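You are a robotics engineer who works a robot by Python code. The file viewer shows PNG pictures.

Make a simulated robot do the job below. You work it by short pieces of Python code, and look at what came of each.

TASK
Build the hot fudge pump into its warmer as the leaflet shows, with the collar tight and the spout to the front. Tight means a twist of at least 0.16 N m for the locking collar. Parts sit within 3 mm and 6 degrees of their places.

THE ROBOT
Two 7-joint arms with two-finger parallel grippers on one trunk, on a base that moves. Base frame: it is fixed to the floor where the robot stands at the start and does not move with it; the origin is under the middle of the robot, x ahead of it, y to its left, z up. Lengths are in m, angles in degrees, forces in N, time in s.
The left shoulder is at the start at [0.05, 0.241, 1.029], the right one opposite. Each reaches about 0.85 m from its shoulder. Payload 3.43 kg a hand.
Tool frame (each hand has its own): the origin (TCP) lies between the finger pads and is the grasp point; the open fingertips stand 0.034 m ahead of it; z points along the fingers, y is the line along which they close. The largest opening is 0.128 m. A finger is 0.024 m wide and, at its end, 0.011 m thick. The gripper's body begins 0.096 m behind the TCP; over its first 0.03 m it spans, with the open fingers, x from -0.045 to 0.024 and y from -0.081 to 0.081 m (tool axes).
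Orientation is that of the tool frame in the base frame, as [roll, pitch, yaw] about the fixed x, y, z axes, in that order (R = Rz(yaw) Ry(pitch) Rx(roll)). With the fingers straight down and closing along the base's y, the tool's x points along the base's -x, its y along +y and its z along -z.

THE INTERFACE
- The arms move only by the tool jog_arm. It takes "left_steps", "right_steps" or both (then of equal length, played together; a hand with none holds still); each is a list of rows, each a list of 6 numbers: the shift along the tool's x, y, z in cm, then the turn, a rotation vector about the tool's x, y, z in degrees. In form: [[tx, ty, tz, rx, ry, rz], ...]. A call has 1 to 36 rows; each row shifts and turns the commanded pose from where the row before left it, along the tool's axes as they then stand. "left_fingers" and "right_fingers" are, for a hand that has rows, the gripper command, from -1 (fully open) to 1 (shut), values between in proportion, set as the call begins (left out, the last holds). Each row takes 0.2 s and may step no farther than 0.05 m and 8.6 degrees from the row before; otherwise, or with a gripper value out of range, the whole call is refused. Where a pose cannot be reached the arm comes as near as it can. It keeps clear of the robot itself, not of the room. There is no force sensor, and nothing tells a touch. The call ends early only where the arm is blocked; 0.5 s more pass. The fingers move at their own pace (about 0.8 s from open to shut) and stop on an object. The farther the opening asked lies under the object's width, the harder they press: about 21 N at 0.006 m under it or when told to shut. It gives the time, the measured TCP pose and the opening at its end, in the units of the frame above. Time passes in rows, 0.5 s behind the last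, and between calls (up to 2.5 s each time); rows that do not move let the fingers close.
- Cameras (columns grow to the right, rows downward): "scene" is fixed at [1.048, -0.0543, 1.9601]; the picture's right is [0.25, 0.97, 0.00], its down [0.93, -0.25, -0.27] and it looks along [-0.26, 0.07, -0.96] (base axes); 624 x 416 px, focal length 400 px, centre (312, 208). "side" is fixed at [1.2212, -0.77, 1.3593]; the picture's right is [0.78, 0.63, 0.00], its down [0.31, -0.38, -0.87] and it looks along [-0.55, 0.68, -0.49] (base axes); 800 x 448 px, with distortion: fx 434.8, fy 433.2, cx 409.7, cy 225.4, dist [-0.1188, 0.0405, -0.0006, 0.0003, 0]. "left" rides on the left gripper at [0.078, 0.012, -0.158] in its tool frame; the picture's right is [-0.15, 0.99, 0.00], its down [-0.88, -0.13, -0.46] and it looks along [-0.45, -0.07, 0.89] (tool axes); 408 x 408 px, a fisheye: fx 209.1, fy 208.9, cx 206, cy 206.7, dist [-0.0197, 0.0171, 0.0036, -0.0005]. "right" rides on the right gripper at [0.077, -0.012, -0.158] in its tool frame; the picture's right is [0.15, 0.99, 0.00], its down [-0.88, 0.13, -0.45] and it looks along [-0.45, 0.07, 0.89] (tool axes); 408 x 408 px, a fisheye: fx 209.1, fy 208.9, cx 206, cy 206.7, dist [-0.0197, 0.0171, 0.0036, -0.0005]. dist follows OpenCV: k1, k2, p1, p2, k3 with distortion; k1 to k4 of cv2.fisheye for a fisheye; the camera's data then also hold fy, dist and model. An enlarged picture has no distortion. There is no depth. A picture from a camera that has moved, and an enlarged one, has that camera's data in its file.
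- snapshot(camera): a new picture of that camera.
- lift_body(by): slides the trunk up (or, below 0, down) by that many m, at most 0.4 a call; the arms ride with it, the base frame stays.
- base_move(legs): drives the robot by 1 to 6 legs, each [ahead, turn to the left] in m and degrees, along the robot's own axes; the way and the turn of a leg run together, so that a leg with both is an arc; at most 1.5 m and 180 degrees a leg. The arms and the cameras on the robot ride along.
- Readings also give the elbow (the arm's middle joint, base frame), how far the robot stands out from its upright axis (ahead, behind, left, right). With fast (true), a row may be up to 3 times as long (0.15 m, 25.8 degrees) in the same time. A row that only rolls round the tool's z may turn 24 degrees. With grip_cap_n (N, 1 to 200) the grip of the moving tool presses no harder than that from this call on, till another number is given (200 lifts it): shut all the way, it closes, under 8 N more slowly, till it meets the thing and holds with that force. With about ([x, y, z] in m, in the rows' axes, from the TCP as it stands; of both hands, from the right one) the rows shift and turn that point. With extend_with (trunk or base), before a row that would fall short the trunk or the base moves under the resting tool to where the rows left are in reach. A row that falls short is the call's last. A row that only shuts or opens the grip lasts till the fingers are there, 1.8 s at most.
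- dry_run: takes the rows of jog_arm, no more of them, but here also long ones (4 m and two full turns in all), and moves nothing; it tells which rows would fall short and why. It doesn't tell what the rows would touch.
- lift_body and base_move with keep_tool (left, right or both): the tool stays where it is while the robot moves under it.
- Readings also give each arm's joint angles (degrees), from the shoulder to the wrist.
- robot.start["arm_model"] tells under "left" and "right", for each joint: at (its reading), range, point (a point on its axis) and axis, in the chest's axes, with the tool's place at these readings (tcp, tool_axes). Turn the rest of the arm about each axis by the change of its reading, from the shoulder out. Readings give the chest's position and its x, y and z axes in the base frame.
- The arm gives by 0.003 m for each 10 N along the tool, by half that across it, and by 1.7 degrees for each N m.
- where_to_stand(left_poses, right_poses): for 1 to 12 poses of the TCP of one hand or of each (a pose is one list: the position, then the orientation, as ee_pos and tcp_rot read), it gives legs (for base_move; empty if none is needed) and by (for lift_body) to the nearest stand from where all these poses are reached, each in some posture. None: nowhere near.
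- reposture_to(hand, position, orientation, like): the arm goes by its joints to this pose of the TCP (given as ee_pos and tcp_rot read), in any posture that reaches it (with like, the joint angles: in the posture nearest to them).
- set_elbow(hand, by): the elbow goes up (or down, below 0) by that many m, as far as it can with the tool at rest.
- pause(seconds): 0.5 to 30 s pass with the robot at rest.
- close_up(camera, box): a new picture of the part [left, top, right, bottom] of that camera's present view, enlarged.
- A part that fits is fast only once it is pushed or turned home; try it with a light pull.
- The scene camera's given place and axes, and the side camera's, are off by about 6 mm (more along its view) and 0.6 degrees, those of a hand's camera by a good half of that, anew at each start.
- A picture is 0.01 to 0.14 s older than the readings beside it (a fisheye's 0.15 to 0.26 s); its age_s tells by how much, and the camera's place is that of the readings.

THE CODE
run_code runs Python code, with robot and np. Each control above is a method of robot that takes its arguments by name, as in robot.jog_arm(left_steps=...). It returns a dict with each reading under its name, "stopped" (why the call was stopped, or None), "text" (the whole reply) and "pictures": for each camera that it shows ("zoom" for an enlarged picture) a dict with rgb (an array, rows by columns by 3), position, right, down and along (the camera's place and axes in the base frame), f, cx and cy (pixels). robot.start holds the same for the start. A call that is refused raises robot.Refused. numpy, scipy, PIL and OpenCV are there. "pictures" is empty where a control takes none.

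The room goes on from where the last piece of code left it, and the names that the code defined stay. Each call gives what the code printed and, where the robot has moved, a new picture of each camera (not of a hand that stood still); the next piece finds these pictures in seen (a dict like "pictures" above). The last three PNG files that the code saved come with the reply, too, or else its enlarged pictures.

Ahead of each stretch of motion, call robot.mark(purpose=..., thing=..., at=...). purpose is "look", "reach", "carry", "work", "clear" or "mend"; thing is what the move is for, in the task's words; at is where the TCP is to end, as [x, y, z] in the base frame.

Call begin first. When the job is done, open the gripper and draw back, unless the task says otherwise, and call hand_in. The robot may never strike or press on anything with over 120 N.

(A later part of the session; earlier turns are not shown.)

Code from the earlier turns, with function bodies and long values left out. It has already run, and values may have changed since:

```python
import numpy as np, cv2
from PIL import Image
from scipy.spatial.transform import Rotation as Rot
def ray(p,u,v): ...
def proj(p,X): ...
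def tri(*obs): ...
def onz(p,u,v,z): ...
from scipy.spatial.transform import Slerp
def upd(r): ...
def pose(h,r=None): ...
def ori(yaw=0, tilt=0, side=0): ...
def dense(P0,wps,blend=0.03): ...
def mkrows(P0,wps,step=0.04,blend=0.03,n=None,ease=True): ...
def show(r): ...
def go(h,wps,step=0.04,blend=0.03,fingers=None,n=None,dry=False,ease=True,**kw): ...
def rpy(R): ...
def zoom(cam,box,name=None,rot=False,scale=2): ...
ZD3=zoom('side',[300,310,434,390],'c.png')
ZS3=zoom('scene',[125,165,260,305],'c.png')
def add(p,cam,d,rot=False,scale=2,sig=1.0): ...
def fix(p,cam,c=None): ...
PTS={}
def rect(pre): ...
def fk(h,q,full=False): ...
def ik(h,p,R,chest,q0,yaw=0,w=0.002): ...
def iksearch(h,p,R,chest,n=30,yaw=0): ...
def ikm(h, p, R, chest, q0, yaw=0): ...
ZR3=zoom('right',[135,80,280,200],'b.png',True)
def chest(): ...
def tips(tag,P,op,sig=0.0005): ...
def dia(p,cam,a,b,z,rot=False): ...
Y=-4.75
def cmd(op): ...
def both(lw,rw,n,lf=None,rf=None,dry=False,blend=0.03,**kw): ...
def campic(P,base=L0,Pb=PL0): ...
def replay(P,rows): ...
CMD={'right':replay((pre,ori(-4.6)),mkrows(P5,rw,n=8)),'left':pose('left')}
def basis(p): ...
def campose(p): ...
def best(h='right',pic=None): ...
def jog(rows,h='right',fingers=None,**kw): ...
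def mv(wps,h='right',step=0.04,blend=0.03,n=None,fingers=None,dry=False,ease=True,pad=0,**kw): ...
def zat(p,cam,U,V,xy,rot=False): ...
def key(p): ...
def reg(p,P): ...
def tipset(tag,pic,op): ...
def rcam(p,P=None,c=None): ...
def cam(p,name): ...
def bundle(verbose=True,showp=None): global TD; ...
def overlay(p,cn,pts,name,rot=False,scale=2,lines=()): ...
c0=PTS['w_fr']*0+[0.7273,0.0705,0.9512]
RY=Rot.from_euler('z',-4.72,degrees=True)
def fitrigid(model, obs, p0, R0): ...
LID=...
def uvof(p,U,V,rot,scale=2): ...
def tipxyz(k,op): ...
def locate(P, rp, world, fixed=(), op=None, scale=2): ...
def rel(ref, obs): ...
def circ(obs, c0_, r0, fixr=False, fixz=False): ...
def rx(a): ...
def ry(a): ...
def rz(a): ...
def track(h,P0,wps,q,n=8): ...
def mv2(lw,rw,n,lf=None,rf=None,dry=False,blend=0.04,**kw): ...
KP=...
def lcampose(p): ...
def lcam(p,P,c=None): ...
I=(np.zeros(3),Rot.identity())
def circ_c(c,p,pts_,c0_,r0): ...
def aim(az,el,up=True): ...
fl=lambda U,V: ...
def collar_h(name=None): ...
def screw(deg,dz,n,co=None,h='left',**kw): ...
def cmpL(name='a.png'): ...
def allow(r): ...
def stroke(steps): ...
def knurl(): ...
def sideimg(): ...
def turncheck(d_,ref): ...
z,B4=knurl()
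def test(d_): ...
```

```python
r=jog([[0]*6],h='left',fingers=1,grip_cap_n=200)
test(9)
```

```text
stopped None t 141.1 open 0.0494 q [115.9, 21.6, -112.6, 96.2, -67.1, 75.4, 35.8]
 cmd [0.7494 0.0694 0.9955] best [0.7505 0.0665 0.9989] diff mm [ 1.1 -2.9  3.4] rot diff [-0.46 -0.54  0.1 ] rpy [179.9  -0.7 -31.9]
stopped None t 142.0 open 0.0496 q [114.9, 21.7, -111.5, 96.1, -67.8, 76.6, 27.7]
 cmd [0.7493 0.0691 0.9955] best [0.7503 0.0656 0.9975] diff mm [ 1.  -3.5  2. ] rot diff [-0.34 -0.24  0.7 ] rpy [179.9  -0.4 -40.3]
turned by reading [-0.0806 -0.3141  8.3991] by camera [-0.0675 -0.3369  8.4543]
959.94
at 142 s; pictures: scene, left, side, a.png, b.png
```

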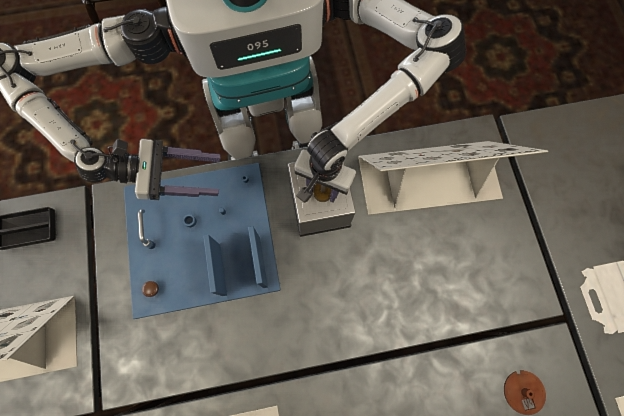

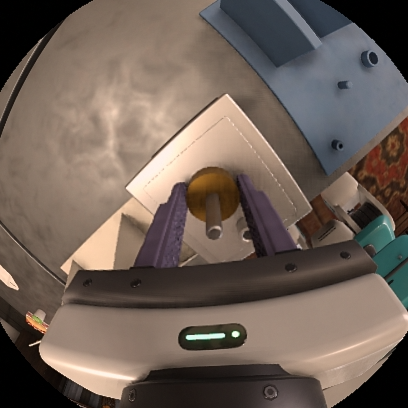

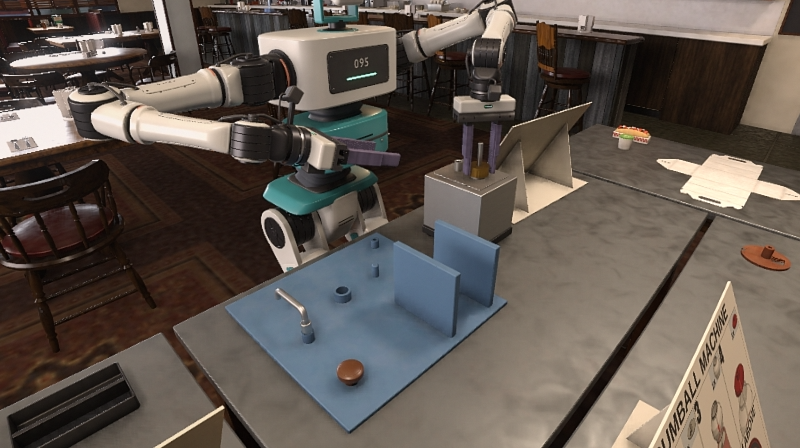

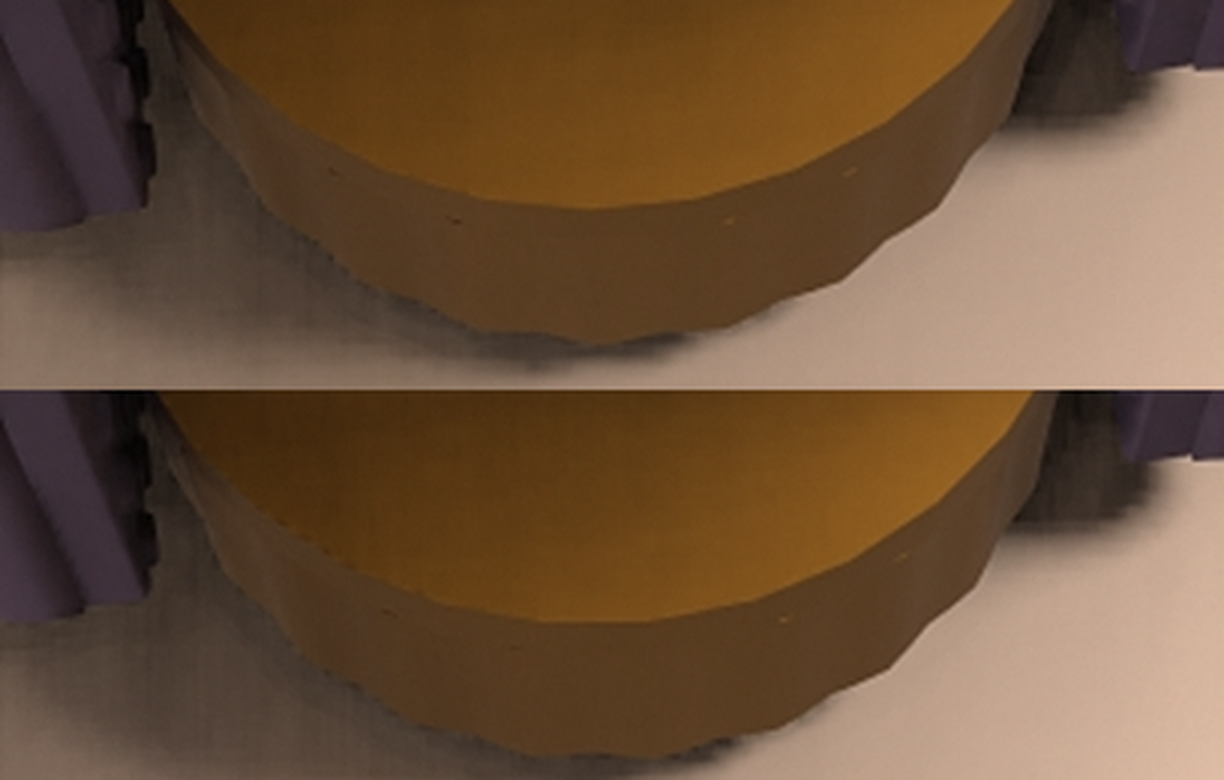

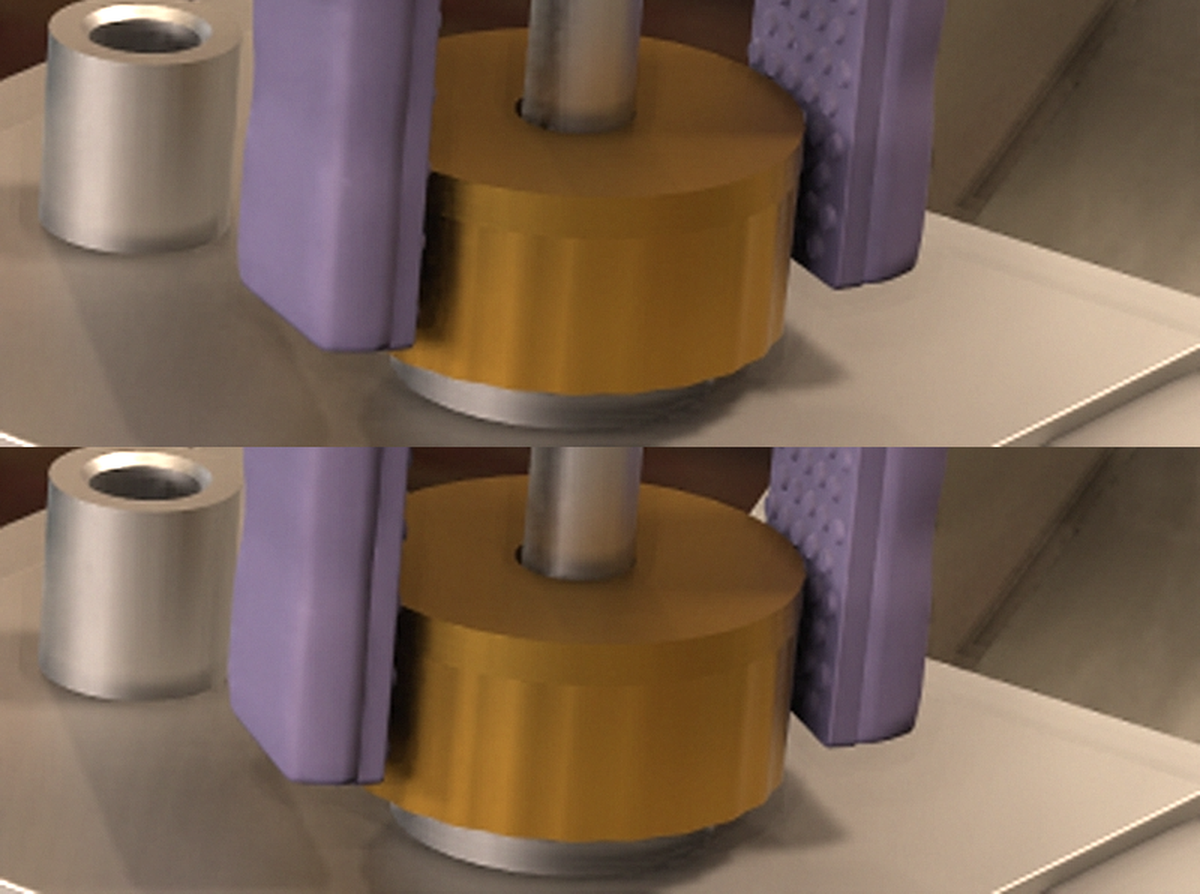

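```python
KN,e_=tri((cam(ZD3,'side'),622/2,636/2),(cam(ZS3,'scene'),371/2,733/2),(cam(ZR3,'right'),*uvof(ZR3,655,156,True)));print(KN,e_)
u=cam(ZD3,'side')['position'][:2]-KN[:2];u/=np.linalg.norm(u)
for nm,U,V,rad in[('ring',612,728,0.017),('band top',610,771,0.022),('band bottom',613,816,0.022),('stem bottom',628,843,0.011)]:
    print(nm,zat(ZD3,'side',U,V,KN[:2]+u*rad))
print('stem dia',dia(ZD3,'side',(564,815),(711,795),0.79))
CMD['right']=(best()[0],CMD['right'][1])
pl,Rl_=CMD['left'];pr,Rr_=CMD['right'];RK=ori(Y-80)
lw=[([pl[0],pl[1],1.12],Rl_),([0.63,0.30,1.17],Rl_)]
rw=[([0.80,-0.40,1.02],Slerp([0,1],Rot.concatenate([Rr_,RK]))(0.85)),([KN[0],KN[1],0.95],RK),([KN[0],KN[1],0.875],RK)]
for h,w in(('left',lw),('right',rw)):
    f,L=dense(CMD[h],w,0.04);print(h,[np.round((f(t)[0]+f(t)[1].apply(KP))[(f(t)[0]+f(t)[1].apply(KP))[:,2].argmin()],3).tolist() for t in np.linspace(0,L,9)])
print(mv2(lw,rw,16,dry=True))
```

```text
[ 0.8426 -0.4554  0.8195] [0.0003375681816291049, 0.0007325768036121475, 0.0006206112767648855]
ring [ 0.8538 -0.4685  0.8194]
band top [ 0.8571 -0.4724  0.8163]
band bottom [ 0.857  -0.4725  0.8069]
stem bottom [ 0.8496 -0.4641  0.7876]
stem dia 0.02203389179826579
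left [[0.798, 0.126, 0.961], [0.798, 0.126, 1.01], [0.798, 0.127, 1.058], [0.788, 0.146, 1.088], [0.767, 0.187, 1.099], [0.745, 0.229, 1.108], [0.723, 0.272, 1.118], [0.701, 0.314, 1.127], [0.679, 0.357, 1.136]]
right [[0.552, -0.281, 1.054], [0.619, -0.193, 1.042], [0.642, -0.237, 1.026], [0.666, -0.282, 1.011], [0.69, -0.329, 0.999], [0.715, -0.376, 0.988], [0.742, -0.422, 0.958], [0.765, -0.458, 0.907], [0.768, -0.462, 0.841]]
every row is in reach
True
at 142 s; pictures: scene, side
```

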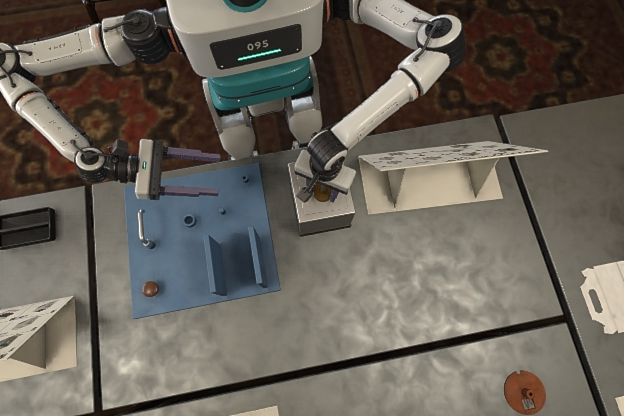

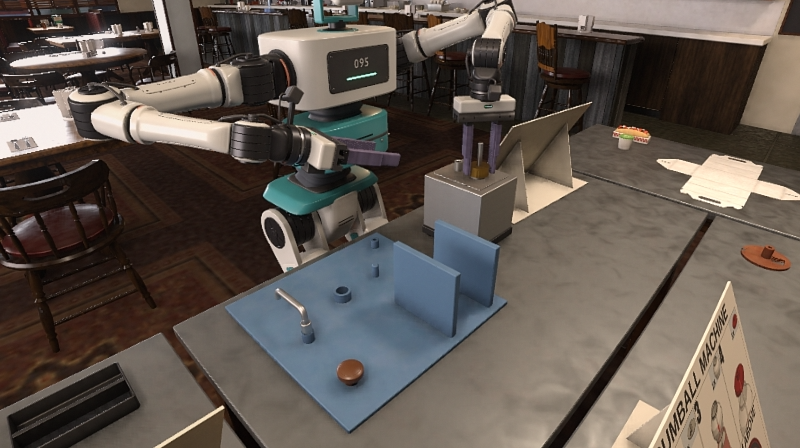

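```python
robot.mark(purpose='clear',thing='locking collar',at=[0.63,0.30,1.17])
jog([[0]*6],h='left',fingers=cmd(0.063))
robot.mark(purpose='reach',thing='knob',at=[float(KN[0]),float(KN[1]),0.832])
r=mv2(lw,rw,17,rf=cmd(0.084))
robot.snapshot(camera='right')
P42=best()
ZR42=zoom('right',[145,125,270,235],'a.png',True)
ZD42=zoom('side',[280,310,414,400],'b.png')
ZS42=zoom('scene',[275,150,365,215],'c.png')
```

```text
stopped None t 142.9 open 0.0632 q [114.8, 21.8, -111.5, 96.1, -68.0, 76.6, 26.9]
 cmd [0.7493 0.0691 0.9955] best [0.7489 0.0689 0.9967] diff mm [-0.4 -0.2  1.2] rot diff [-0.06 -0.22 -0.1 ] rpy [-179.9   -0.2  -41.1]
stopped None t 146.6
left [0.6298, 0.2997, 1.1701] [-180.0, -0.4, -41.2] open 0.0632 q [139.9, 65.5, -102.9, 114.4, -57.1, 110.4, 12.3] elb [0.4511, 0.5143, 1.2894]
right [0.8448, -0.4534, 0.8767] [-179.9, -0.1, 95.2] open 0.0839 q [88.0, 51.6, -100.5, 60.8, -85.2, 79.0, -87.1] elb [0.5494, -0.478, 1.1672]
base [0.2954, -0.0028, -0.7] chest [0.2978, -0.001, 1.1799] out [0.619, 0.28, 0.581, 0.535]
cmd L [0.63 0.3  1.17] cmd R [ 0.8426 -0.4554  0.875 ]
at 147 s; pictures: scene, right, left, side, a.png, b.png, c.png
```

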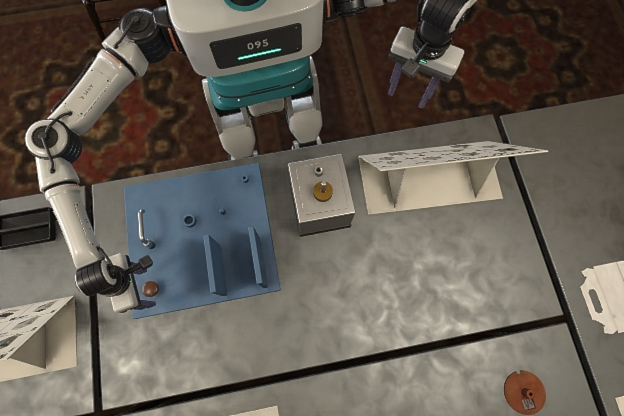

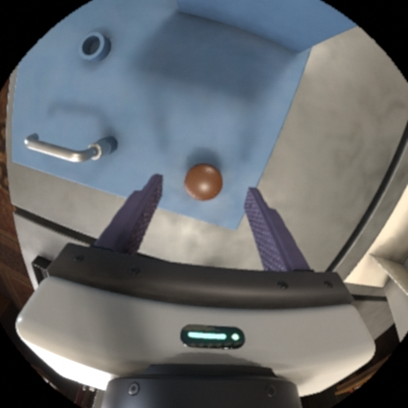

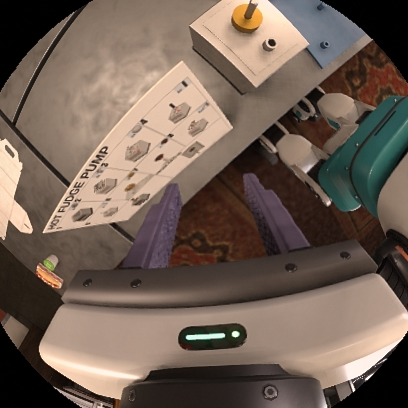

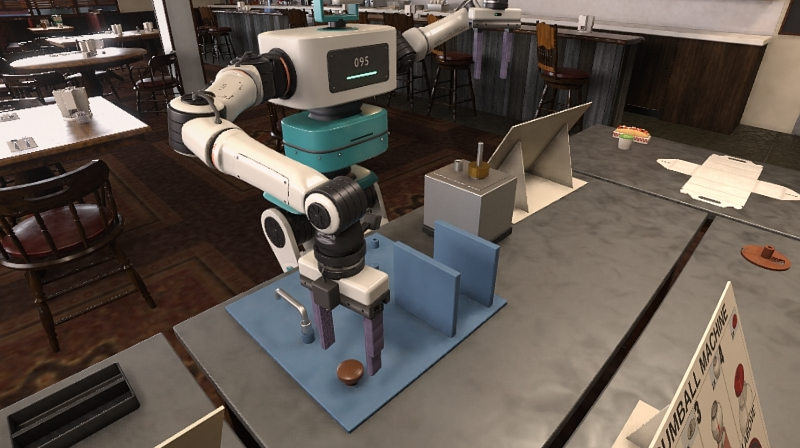

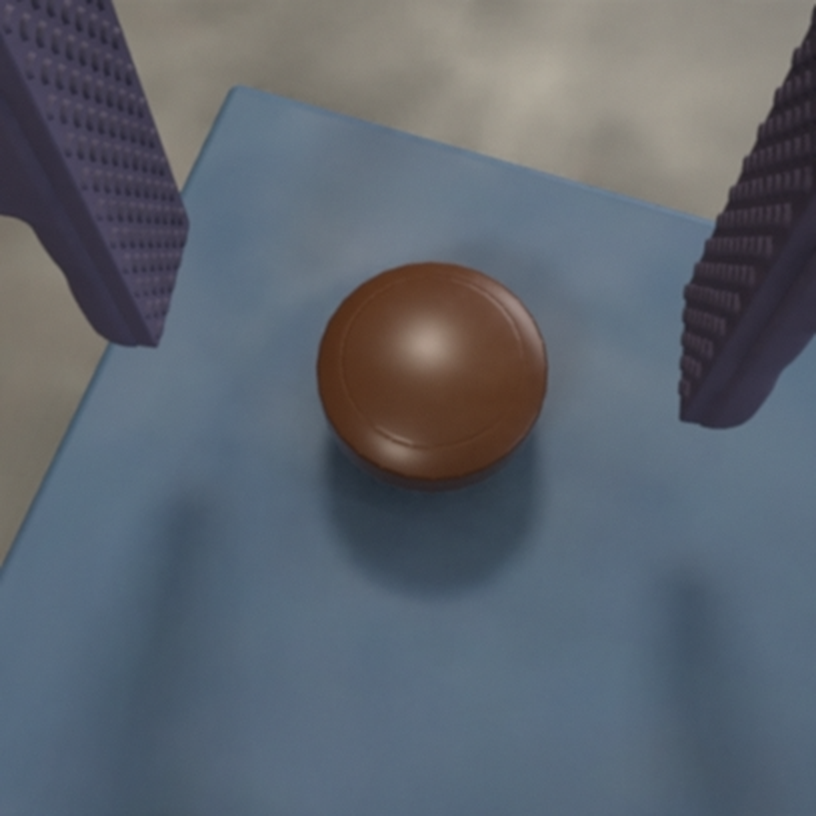

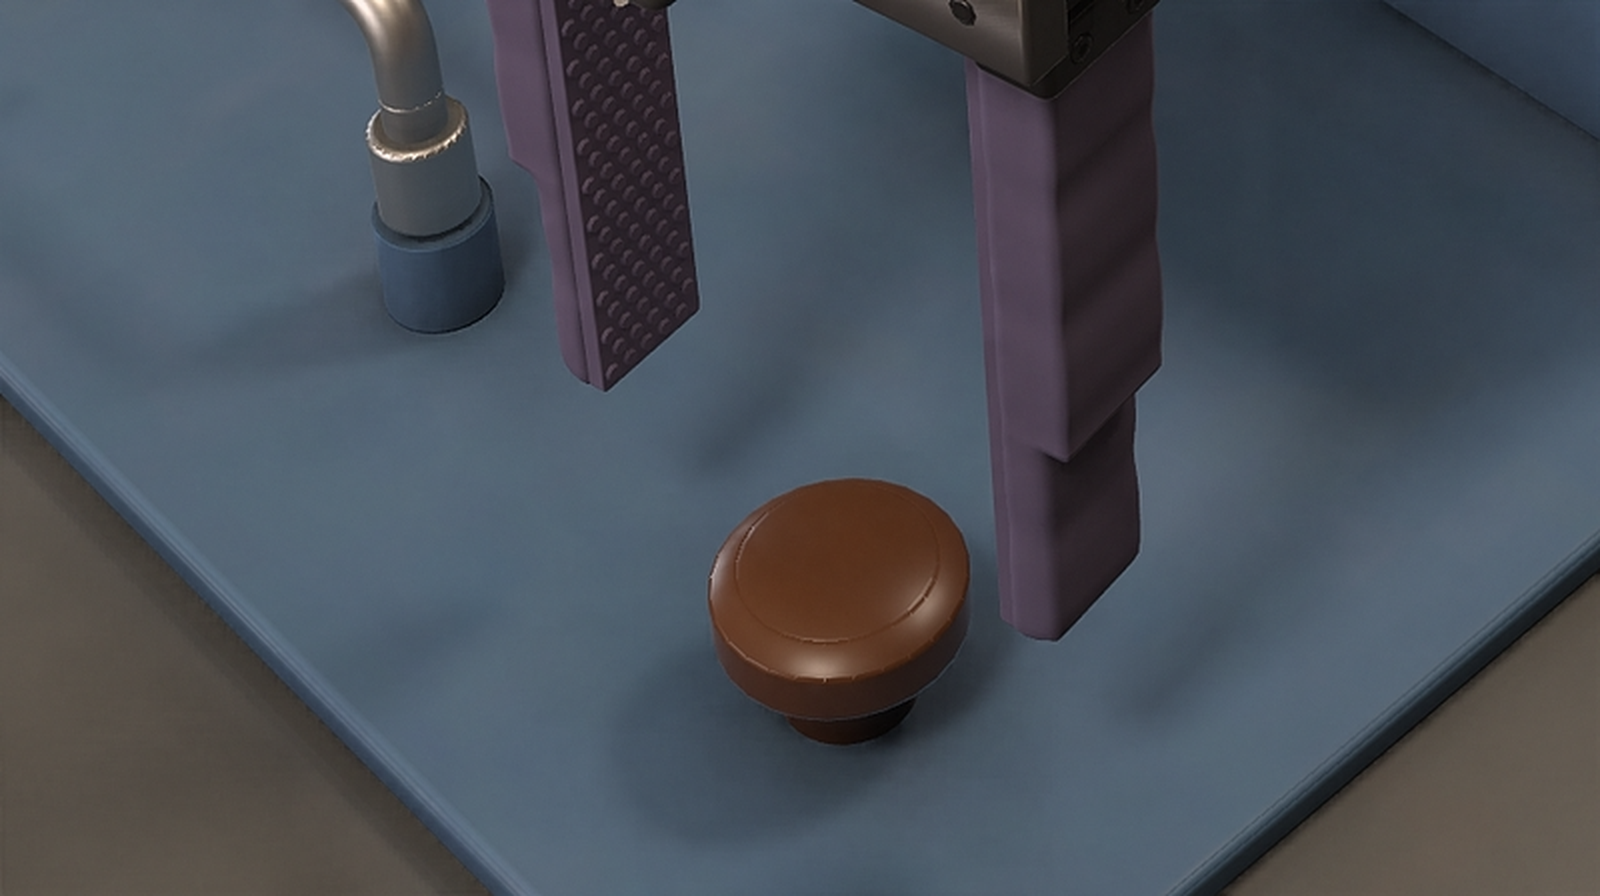

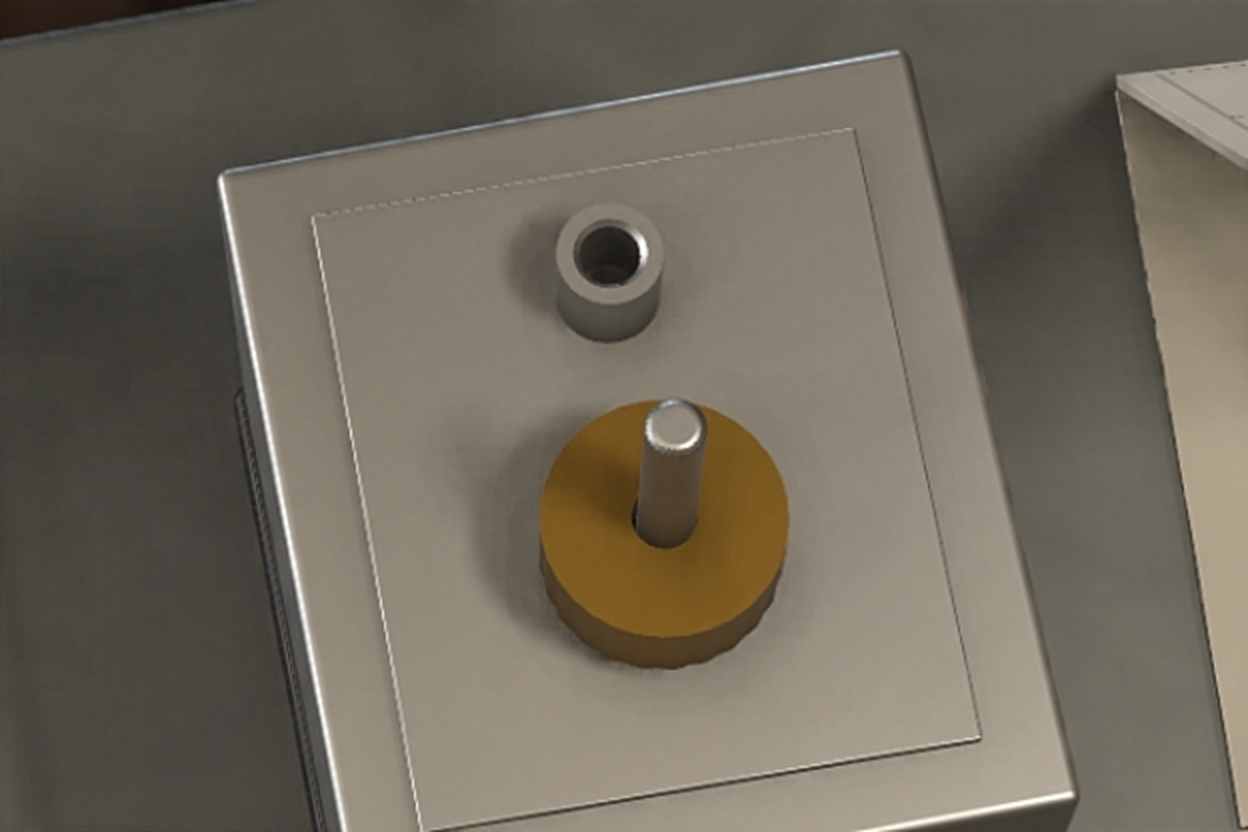

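```python
ZD43=zoom('side',[425,130,525,190],'b.png')
PTS['knob']=KN
Q=locate(P42,ZR42,{'knob':(433,360)},[(ZD42,'side','Rf',606,391,2),(ZD42,'side','Rn',699,310,2),(ZD42,'side','Lf',1001,614,2)],0.0839)
e=np.array([KN[0],KN[1],0.8335])-Q[0];print(e*1000)
p,R_=CMD['right']
r=mv([(p+e*[1,1,0.45],R_),(p+e,R_)],n=5,blend=0.005)
P44=best()
ZR44=zoom('right',[145,135,270,255],'a.png',True)
```

```text
res [ 0.1 -0.2 -0.2 -0.4 -0.4 -0.6  1.   1.3 -1.1  0.3  0.4  0.  -0.1  0. ] 
hand [ 0.8437 -0.4534  0.8769] minus cmd [1.1 2.  1.9] [-179.93   -0.03   95.26]
[ -1.0816  -2.0002 -43.4064]
stopped None t 148.1 open 0.0839 q [83.1, 50.4, -100.6, 58.4, -85.4, 74.1, -88.1]
 cmd [ 0.8416 -0.4574  0.8316] best [ 0.8417 -0.4556  0.8345] diff mm [0.2 1.7 2.9] rot diff [ 0.07  0.03 -0.04] rpy [-179.98   -0.07   95.21]
at 148 s; pictures: scene, right, side, b.png, a.png
```

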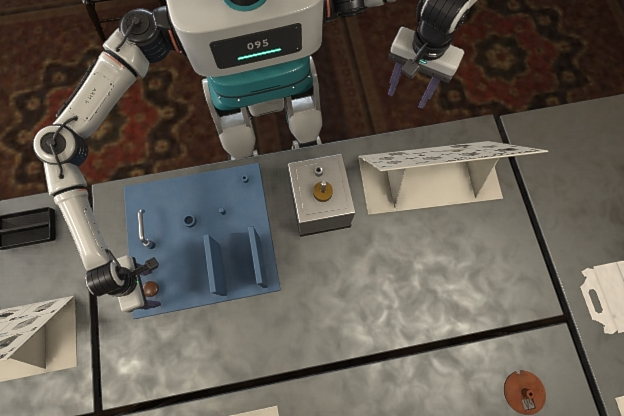

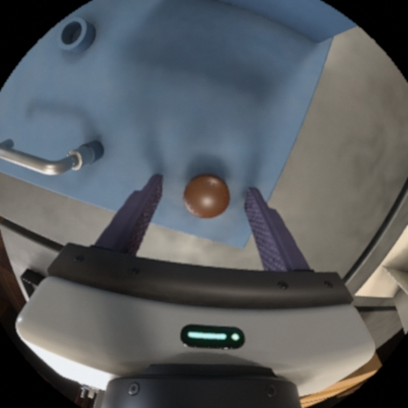

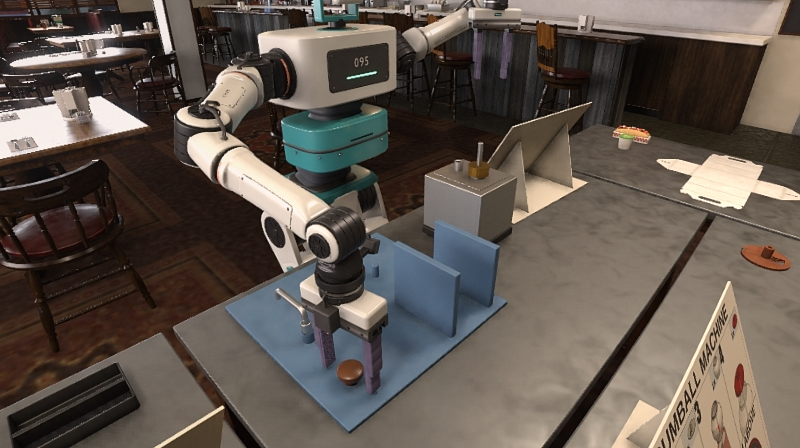

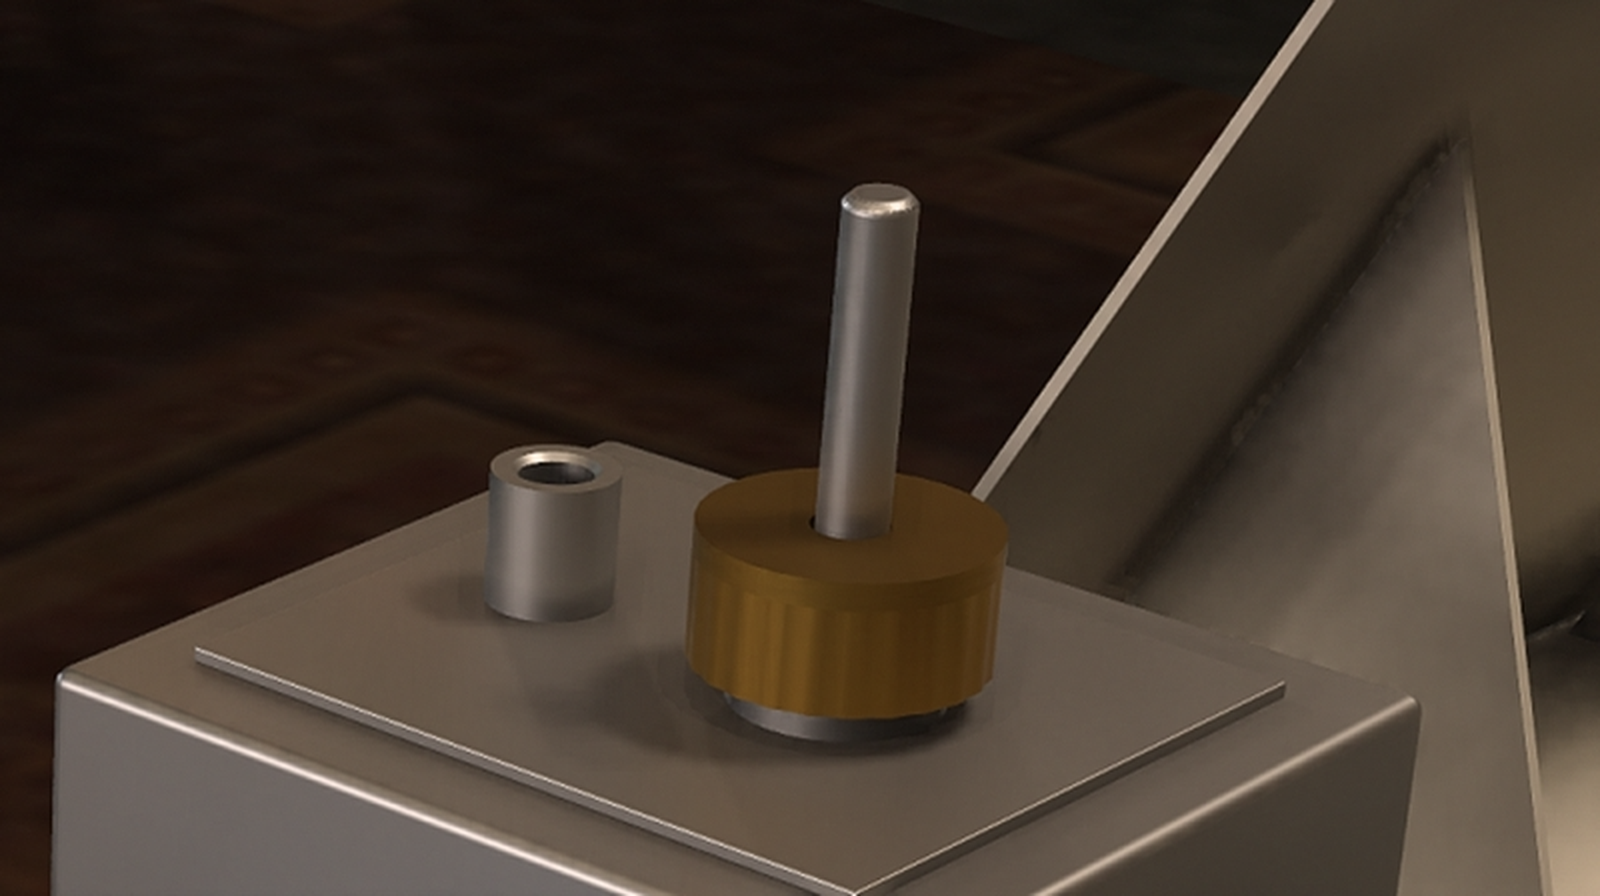

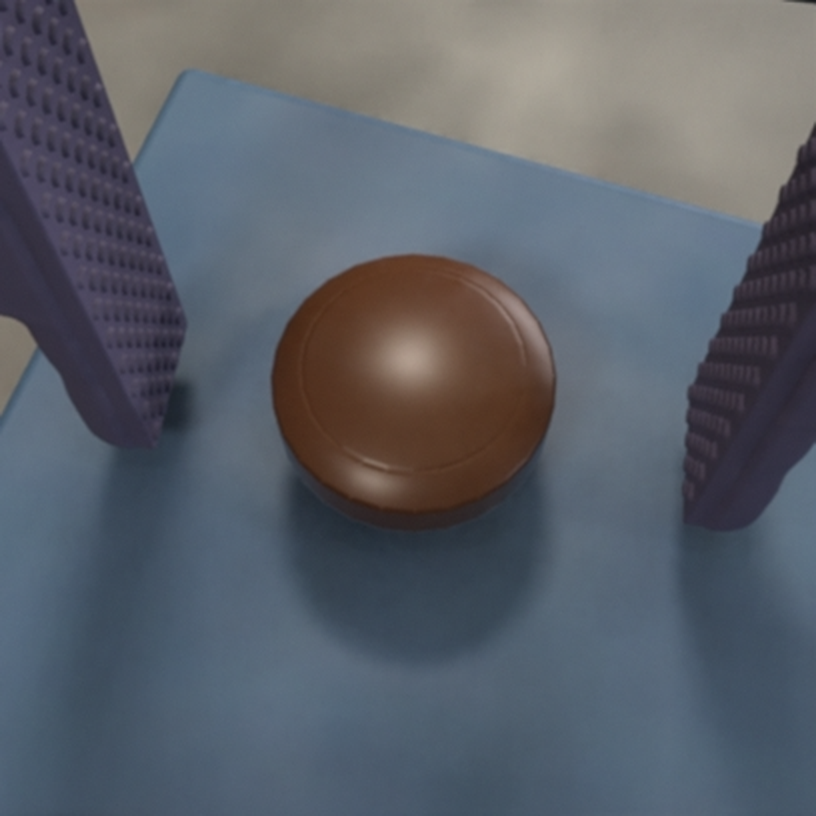

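```python
def t2(a,b):
    X,e=tri((cam(ZD43,'side'),a[0]/2,a[1]/2),(cam(ZS42,'scene'),b[0]/2,b[1]/2));return X,np.round(e[0]*1000,2)
new={'rodtop':t2((880,191),(675,424)),'ctop':t2((852,524),(665,517)),'sock':t2((555,468),(610,253)),'s_bl':t2((1284,684),(981,738)),'s_fr':t2((196,649),(313,216))}
for k,v in new.items():print(k,v,(v[0]-PTS.get(k,v[0]))*1000)
ob=[(ZD43,'side',k,*v,False) for k,v in{'fr':(196,649),'bl':(1284,684),'sock':(555,468),'br':(853,891)}.items()]+[(ZS42,'scene',k,*v,False) for k,v in{'fr':(313,216),'fl':(854,128),'bl':(981,738),'sock':(610,253)}.items()]
c,Rl=fitrigid(LID,ob,c0,RY);print('lid',c,(c-c0)*1000,rpy(Rl))
for k,n in{'fr':'s_fr','fl':'s_fl','bl':'s_bl','br':'s_br','sock':'sock','neck':'neck'}.items():PTS[n]=c+Rl.apply(LID[k])
PTS['rodtop']=new['rodtop'][0];PTS['ctop']=new['ctop'][0];NK=PTS['neck'].copy();print(NK,PTS['sock'])
X=onz(rcam(ZR44,P44),*uvof(ZR44,413,365,True),KN[2]);kt=P44[1].inv().apply(X-P44[0]);print('knob in tool',kt)
jog([[kt[0]*100,kt[1]*100,0,0,0,0]])
r=jog([[0]*6],fingers=1,grip_cap_n=200)
P45=best()
ZR45=zoom('right',[165,155,245,235],'a.png',True)
ZD45=zoom('side',[300,330,400,400],'b.png',scale=1)
```

```text
rodtop (array([0.7472, 0.069 , 1.0383]), np.float64(0.04)) [0. 0. 0.]
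ctop (array([0.7474, 0.0689, 0.9832]), np.float64(0.11)) [0. 0. 0.]
sock (array([0.6875, 0.0747, 0.9761]), np.float64(0.09)) [-1.0078  0.5361  0.1957]
s_bl (array([0.8005, 0.1214, 0.9528]), np.float64(0.07)) [-0.0898 -1.3468  0.352 ]
s_fr (array([0.6543, 0.0202, 0.9524]), np.float64(0.08)) [-1.6492  0.9656  0.1332]
res [-1.4 -0.2  0.7 -0.2  0.1  0.4  0.6  0.3 -0.6 -0.5  0.5  0.5  0.1  0.1
  0.2 -0.5]
lid [0.7273 0.0707 0.9526] [-0.006   0.2278  1.4462] [-0.1668353688734024, -0.34772252609234766, -5.8548136564959155]
[0.747  0.0688 0.9783] [0.6874 0.0749 0.9759]
knob in tool [-0.0008  0.0021  0.015 ]
stopped None t 148.7 open 0.0839 q [83.0, 49.9, -100.5, 57.2, -85.2, 74.3, -88.8]
 cmd [ 0.8438 -0.458   0.8316] best [ 0.8442 -0.4568  0.8336] diff mm [0.4 1.2 2. ] rot diff [0.04 0.1  0.01] rpy [-179.91   -0.05   95.26]
stopped None t 150.1 open 0.0424 q [83.0, 49.9, -100.5, 57.2, -85.2, 74.3, -88.8]
 cmd [ 0.8438 -0.458   0.8316] best [ 0.8441 -0.4566  0.8335] diff mm [0.3 1.3 1.9] rot diff [0.04 0.1  0.07] rpy [-179.9    -0.05   95.32]
at 150 s; pictures: scene, right, side, a.png, b.png
```

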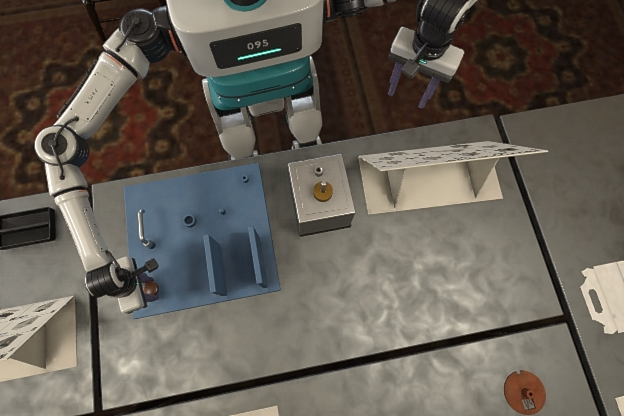

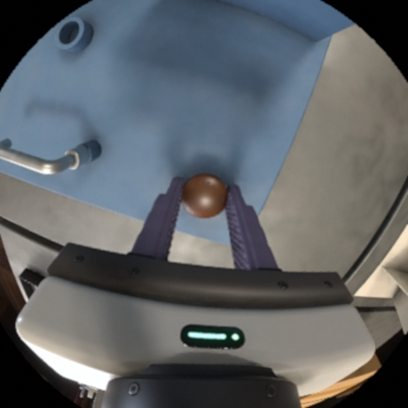

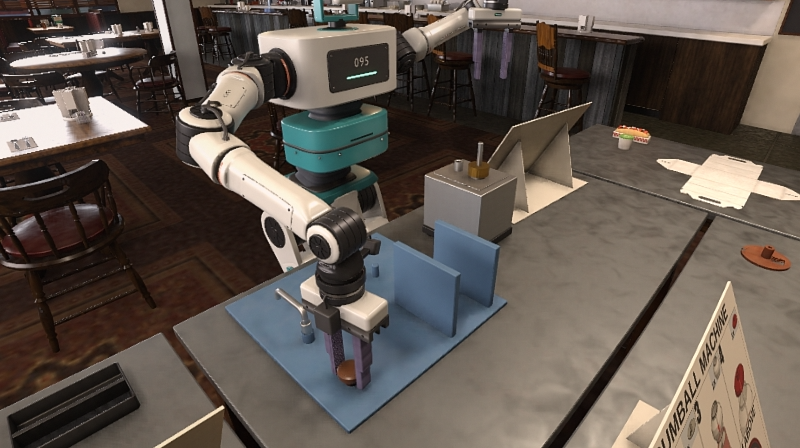

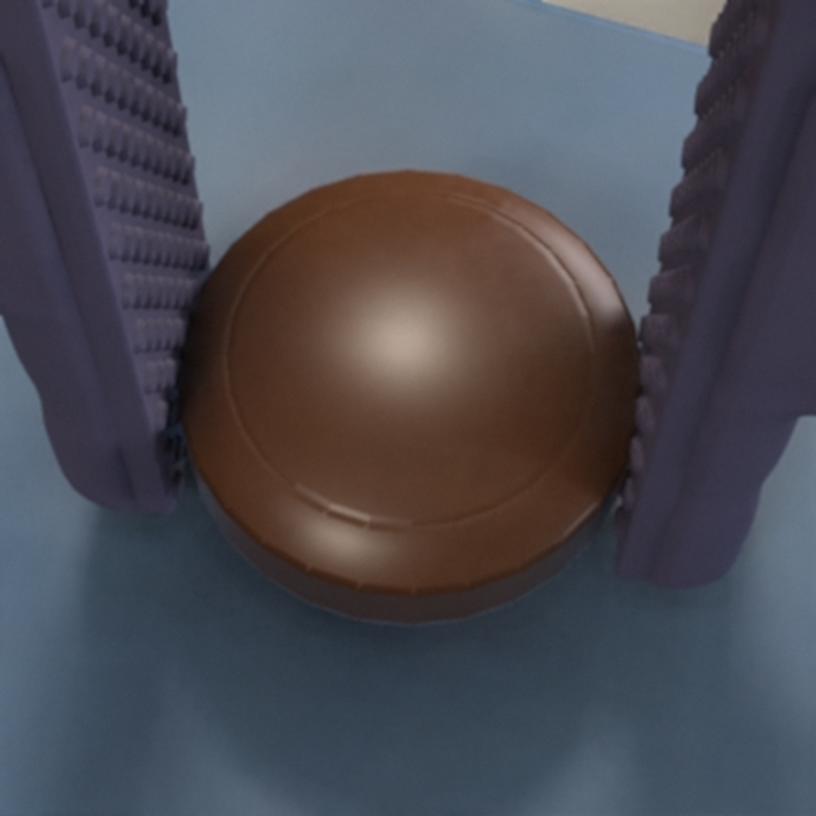

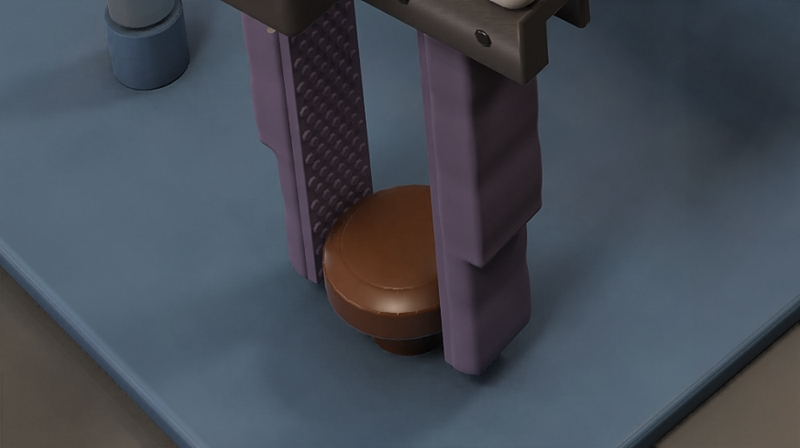

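```python
c=rcam(ZR45,I);ring=[(408,191),(227,350),(400,525),(597,365),(275,238),(535,238),(290,482),(530,480)]
KO=onz(c,*uvof(ZR45,412,352,True),0.0140);print('knob top in tool',KO)
p,R_=CMD['right'];RT=PTS['rodtop'];RN=ori(-25)
off=np.array([0.0003,0.0013,0.0019])
tg=RT+[0,0,0.046+0.007]-RN.apply([KO[0],KO[1],0])-off
wp=[(p+[0,0,0.12],R_),([0.81,-0.30,1.08],ori(-62)),(tg+[0,0,0.03],RN),(tg,RN)]
if mv(wp,dry=True,step=0.044):
    robot.mark(purpose='carry',thing='knob',at=[float(RT[0]),float(RT[1]),1.068])
    r=mv(wp,step=0.044)
    robot.snapshot(camera='right')
    P46=best()
    ZR46=zoom('right',[140,85,280,225],'a.png',True)
    ZD46=zoom('side',[440,110,525,165],'b.png')
    ZS46=zoom('scene',[290,150,360,210],'c.png')
```

```text
knob top in tool [-0.0002 -0.0002  0.014 ]
18 every row is in reach
stopped None t 154.2 open 0.0424 q [109.3, -3.7, -88.6, 67.2, -72.3, 97.4, -83.1]
 cmd [0.7468 0.0679 1.0894] best [0.7466 0.0699 1.0884] diff mm [-0.2  2.  -1.1] rot diff [ 0.   -0.18 -0.13] rpy [179.92   0.16 154.87]
at 154 s; pictures: scene, right, side, a.png, b.png, c.png
```

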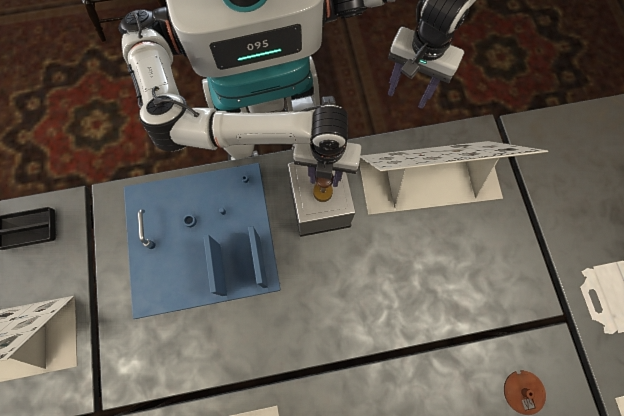

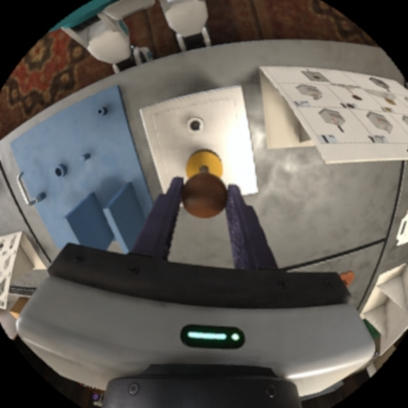

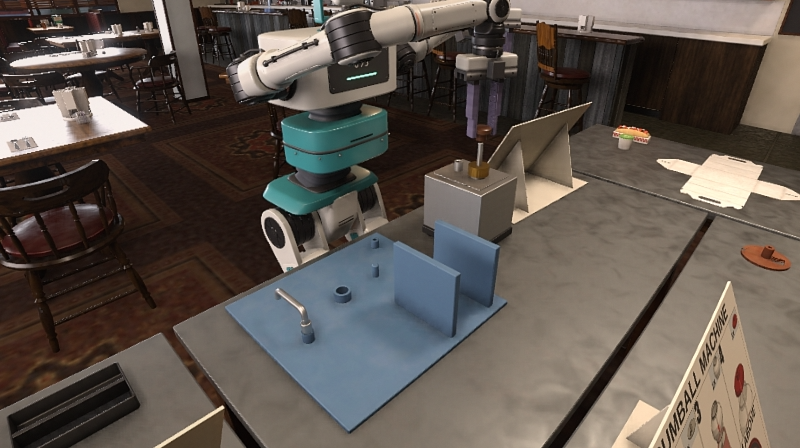

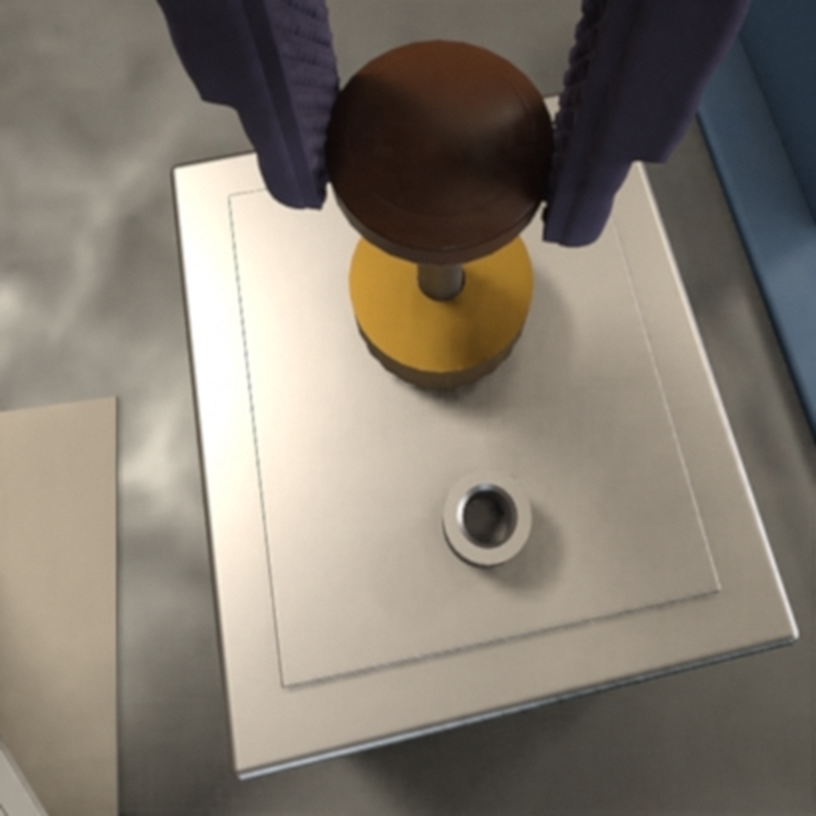

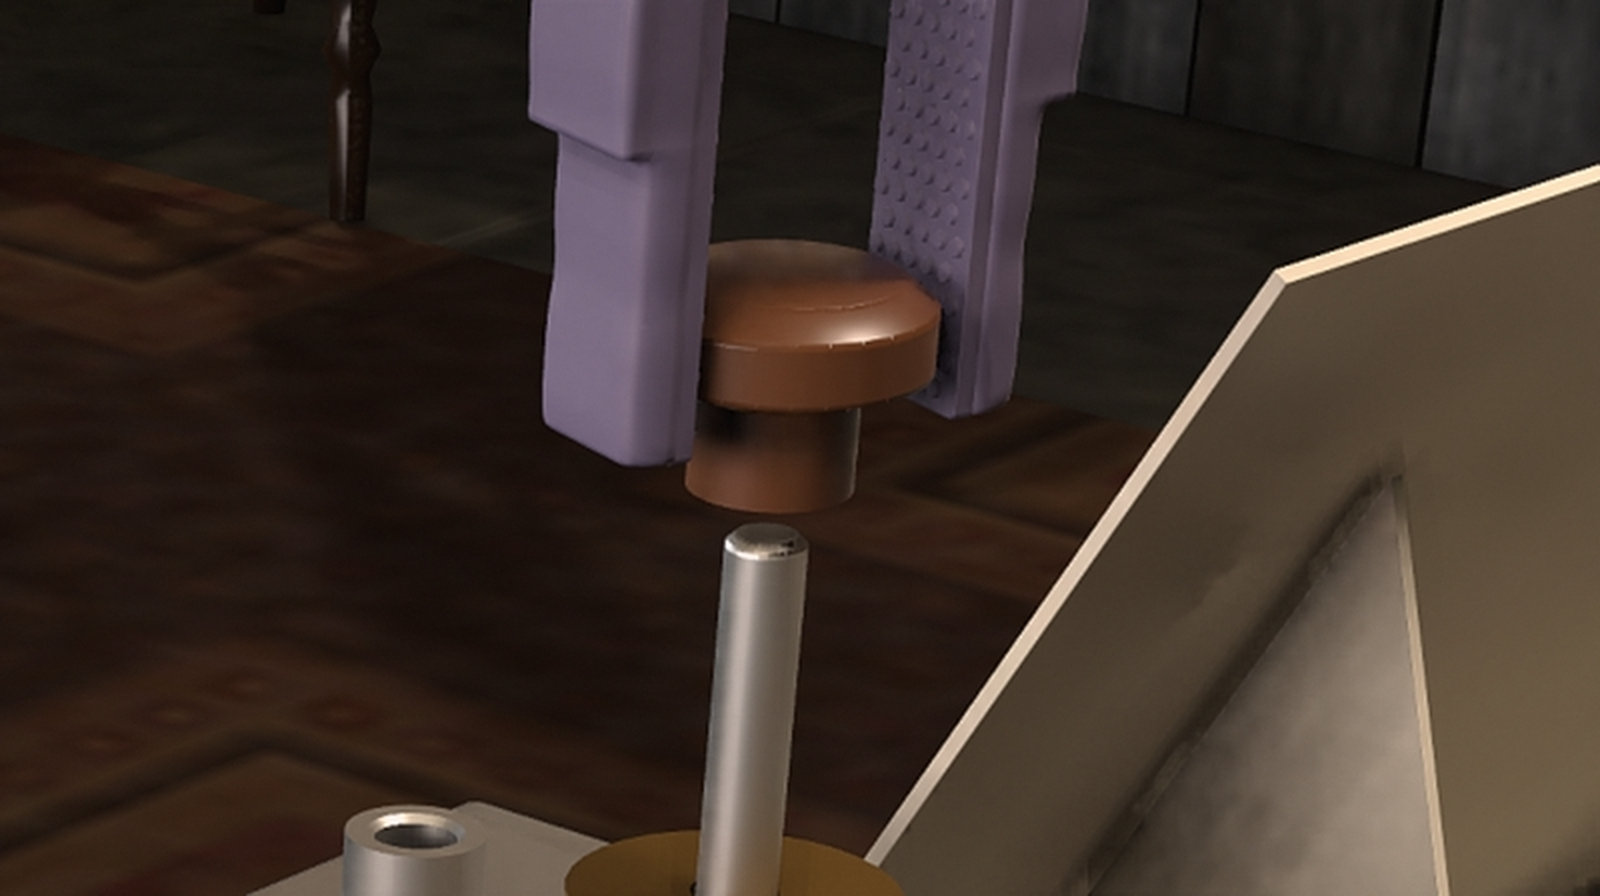

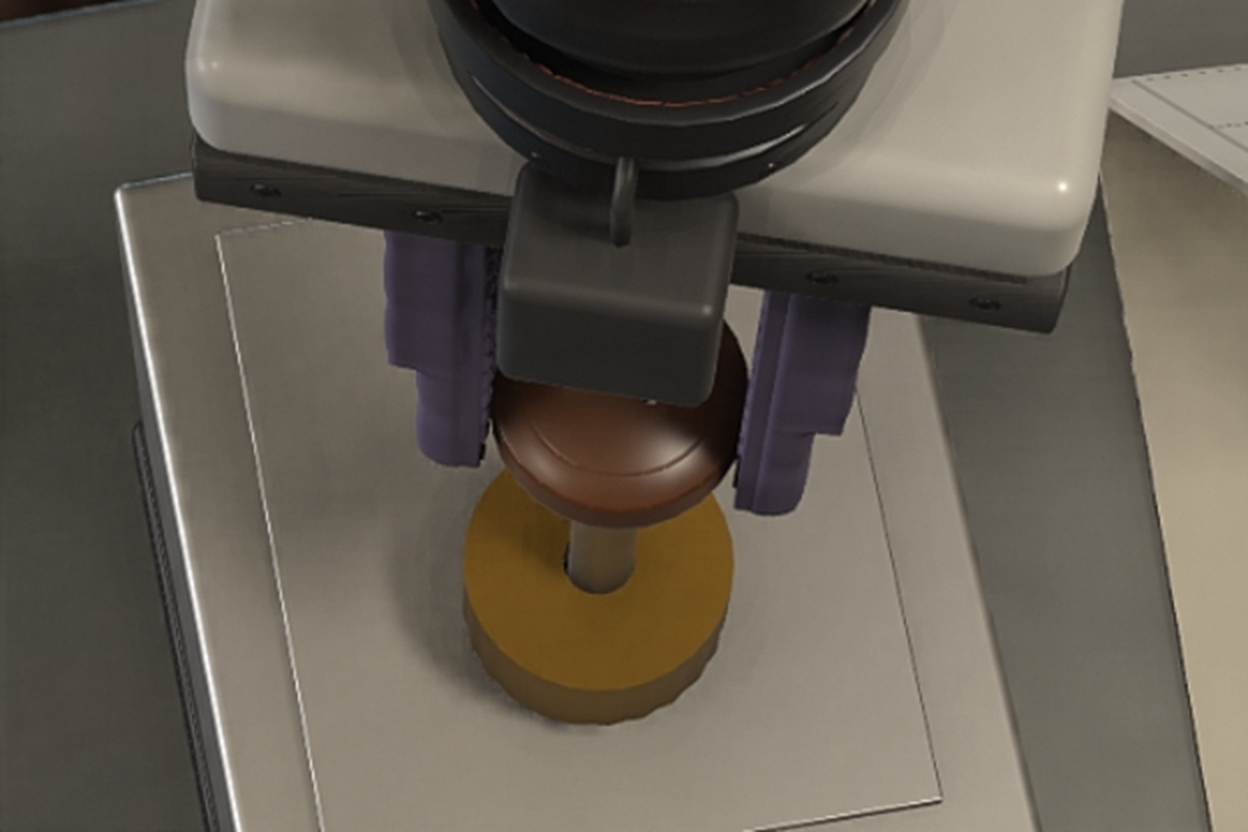

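```python
import inspect
Q46=locate(P46,ZR46,{'sock':(487,516),'s_fl':(284,687),'s_fr':(719,591),'s_bl':(229,195)},[(ZD46,'side','Lf',957,418,2),(ZD46,'side','Rf',692,458,2)],0.0424)
kb=Q46[0]+Q46[1].apply([-0.0002,-0.0002,0.046])
print('stem bottom',kb,'minus rod',(kb-PTS['rodtop'])*1000)
print(proj(cam(ZD46,'side'),kb)*2,proj(cam(ZD46,'side'),PTS['rodtop'])*2)
a=zoom('side',[440,110,525,165],'a.png')
b=zoom('right',[150,125,265,235],'b.png',rot=True)
c=zoom('scene',[275,150,365,215],'c.png')
```

```text
res [-0.6 -0.4  0.6 -0.7 -2.1 -0.4  0.2  0.6 -1.2 -0.5 -0.6  0.2  0.4 -0.1
  1.  -0.3  0.5  0.2] 
hand [0.7469 0.0698 1.0893] minus cmd [ 0.2  1.8 -0.2] [179.95   0.14 154.88]
stem bottom [0.7471 0.0695 1.0433] minus rod [-0.0143  0.5213  4.9464]
[[769.9561 496.5638]] [[765.2136 530.6811]]
at 154 s; pictures: a.png, b.png, c.png
```

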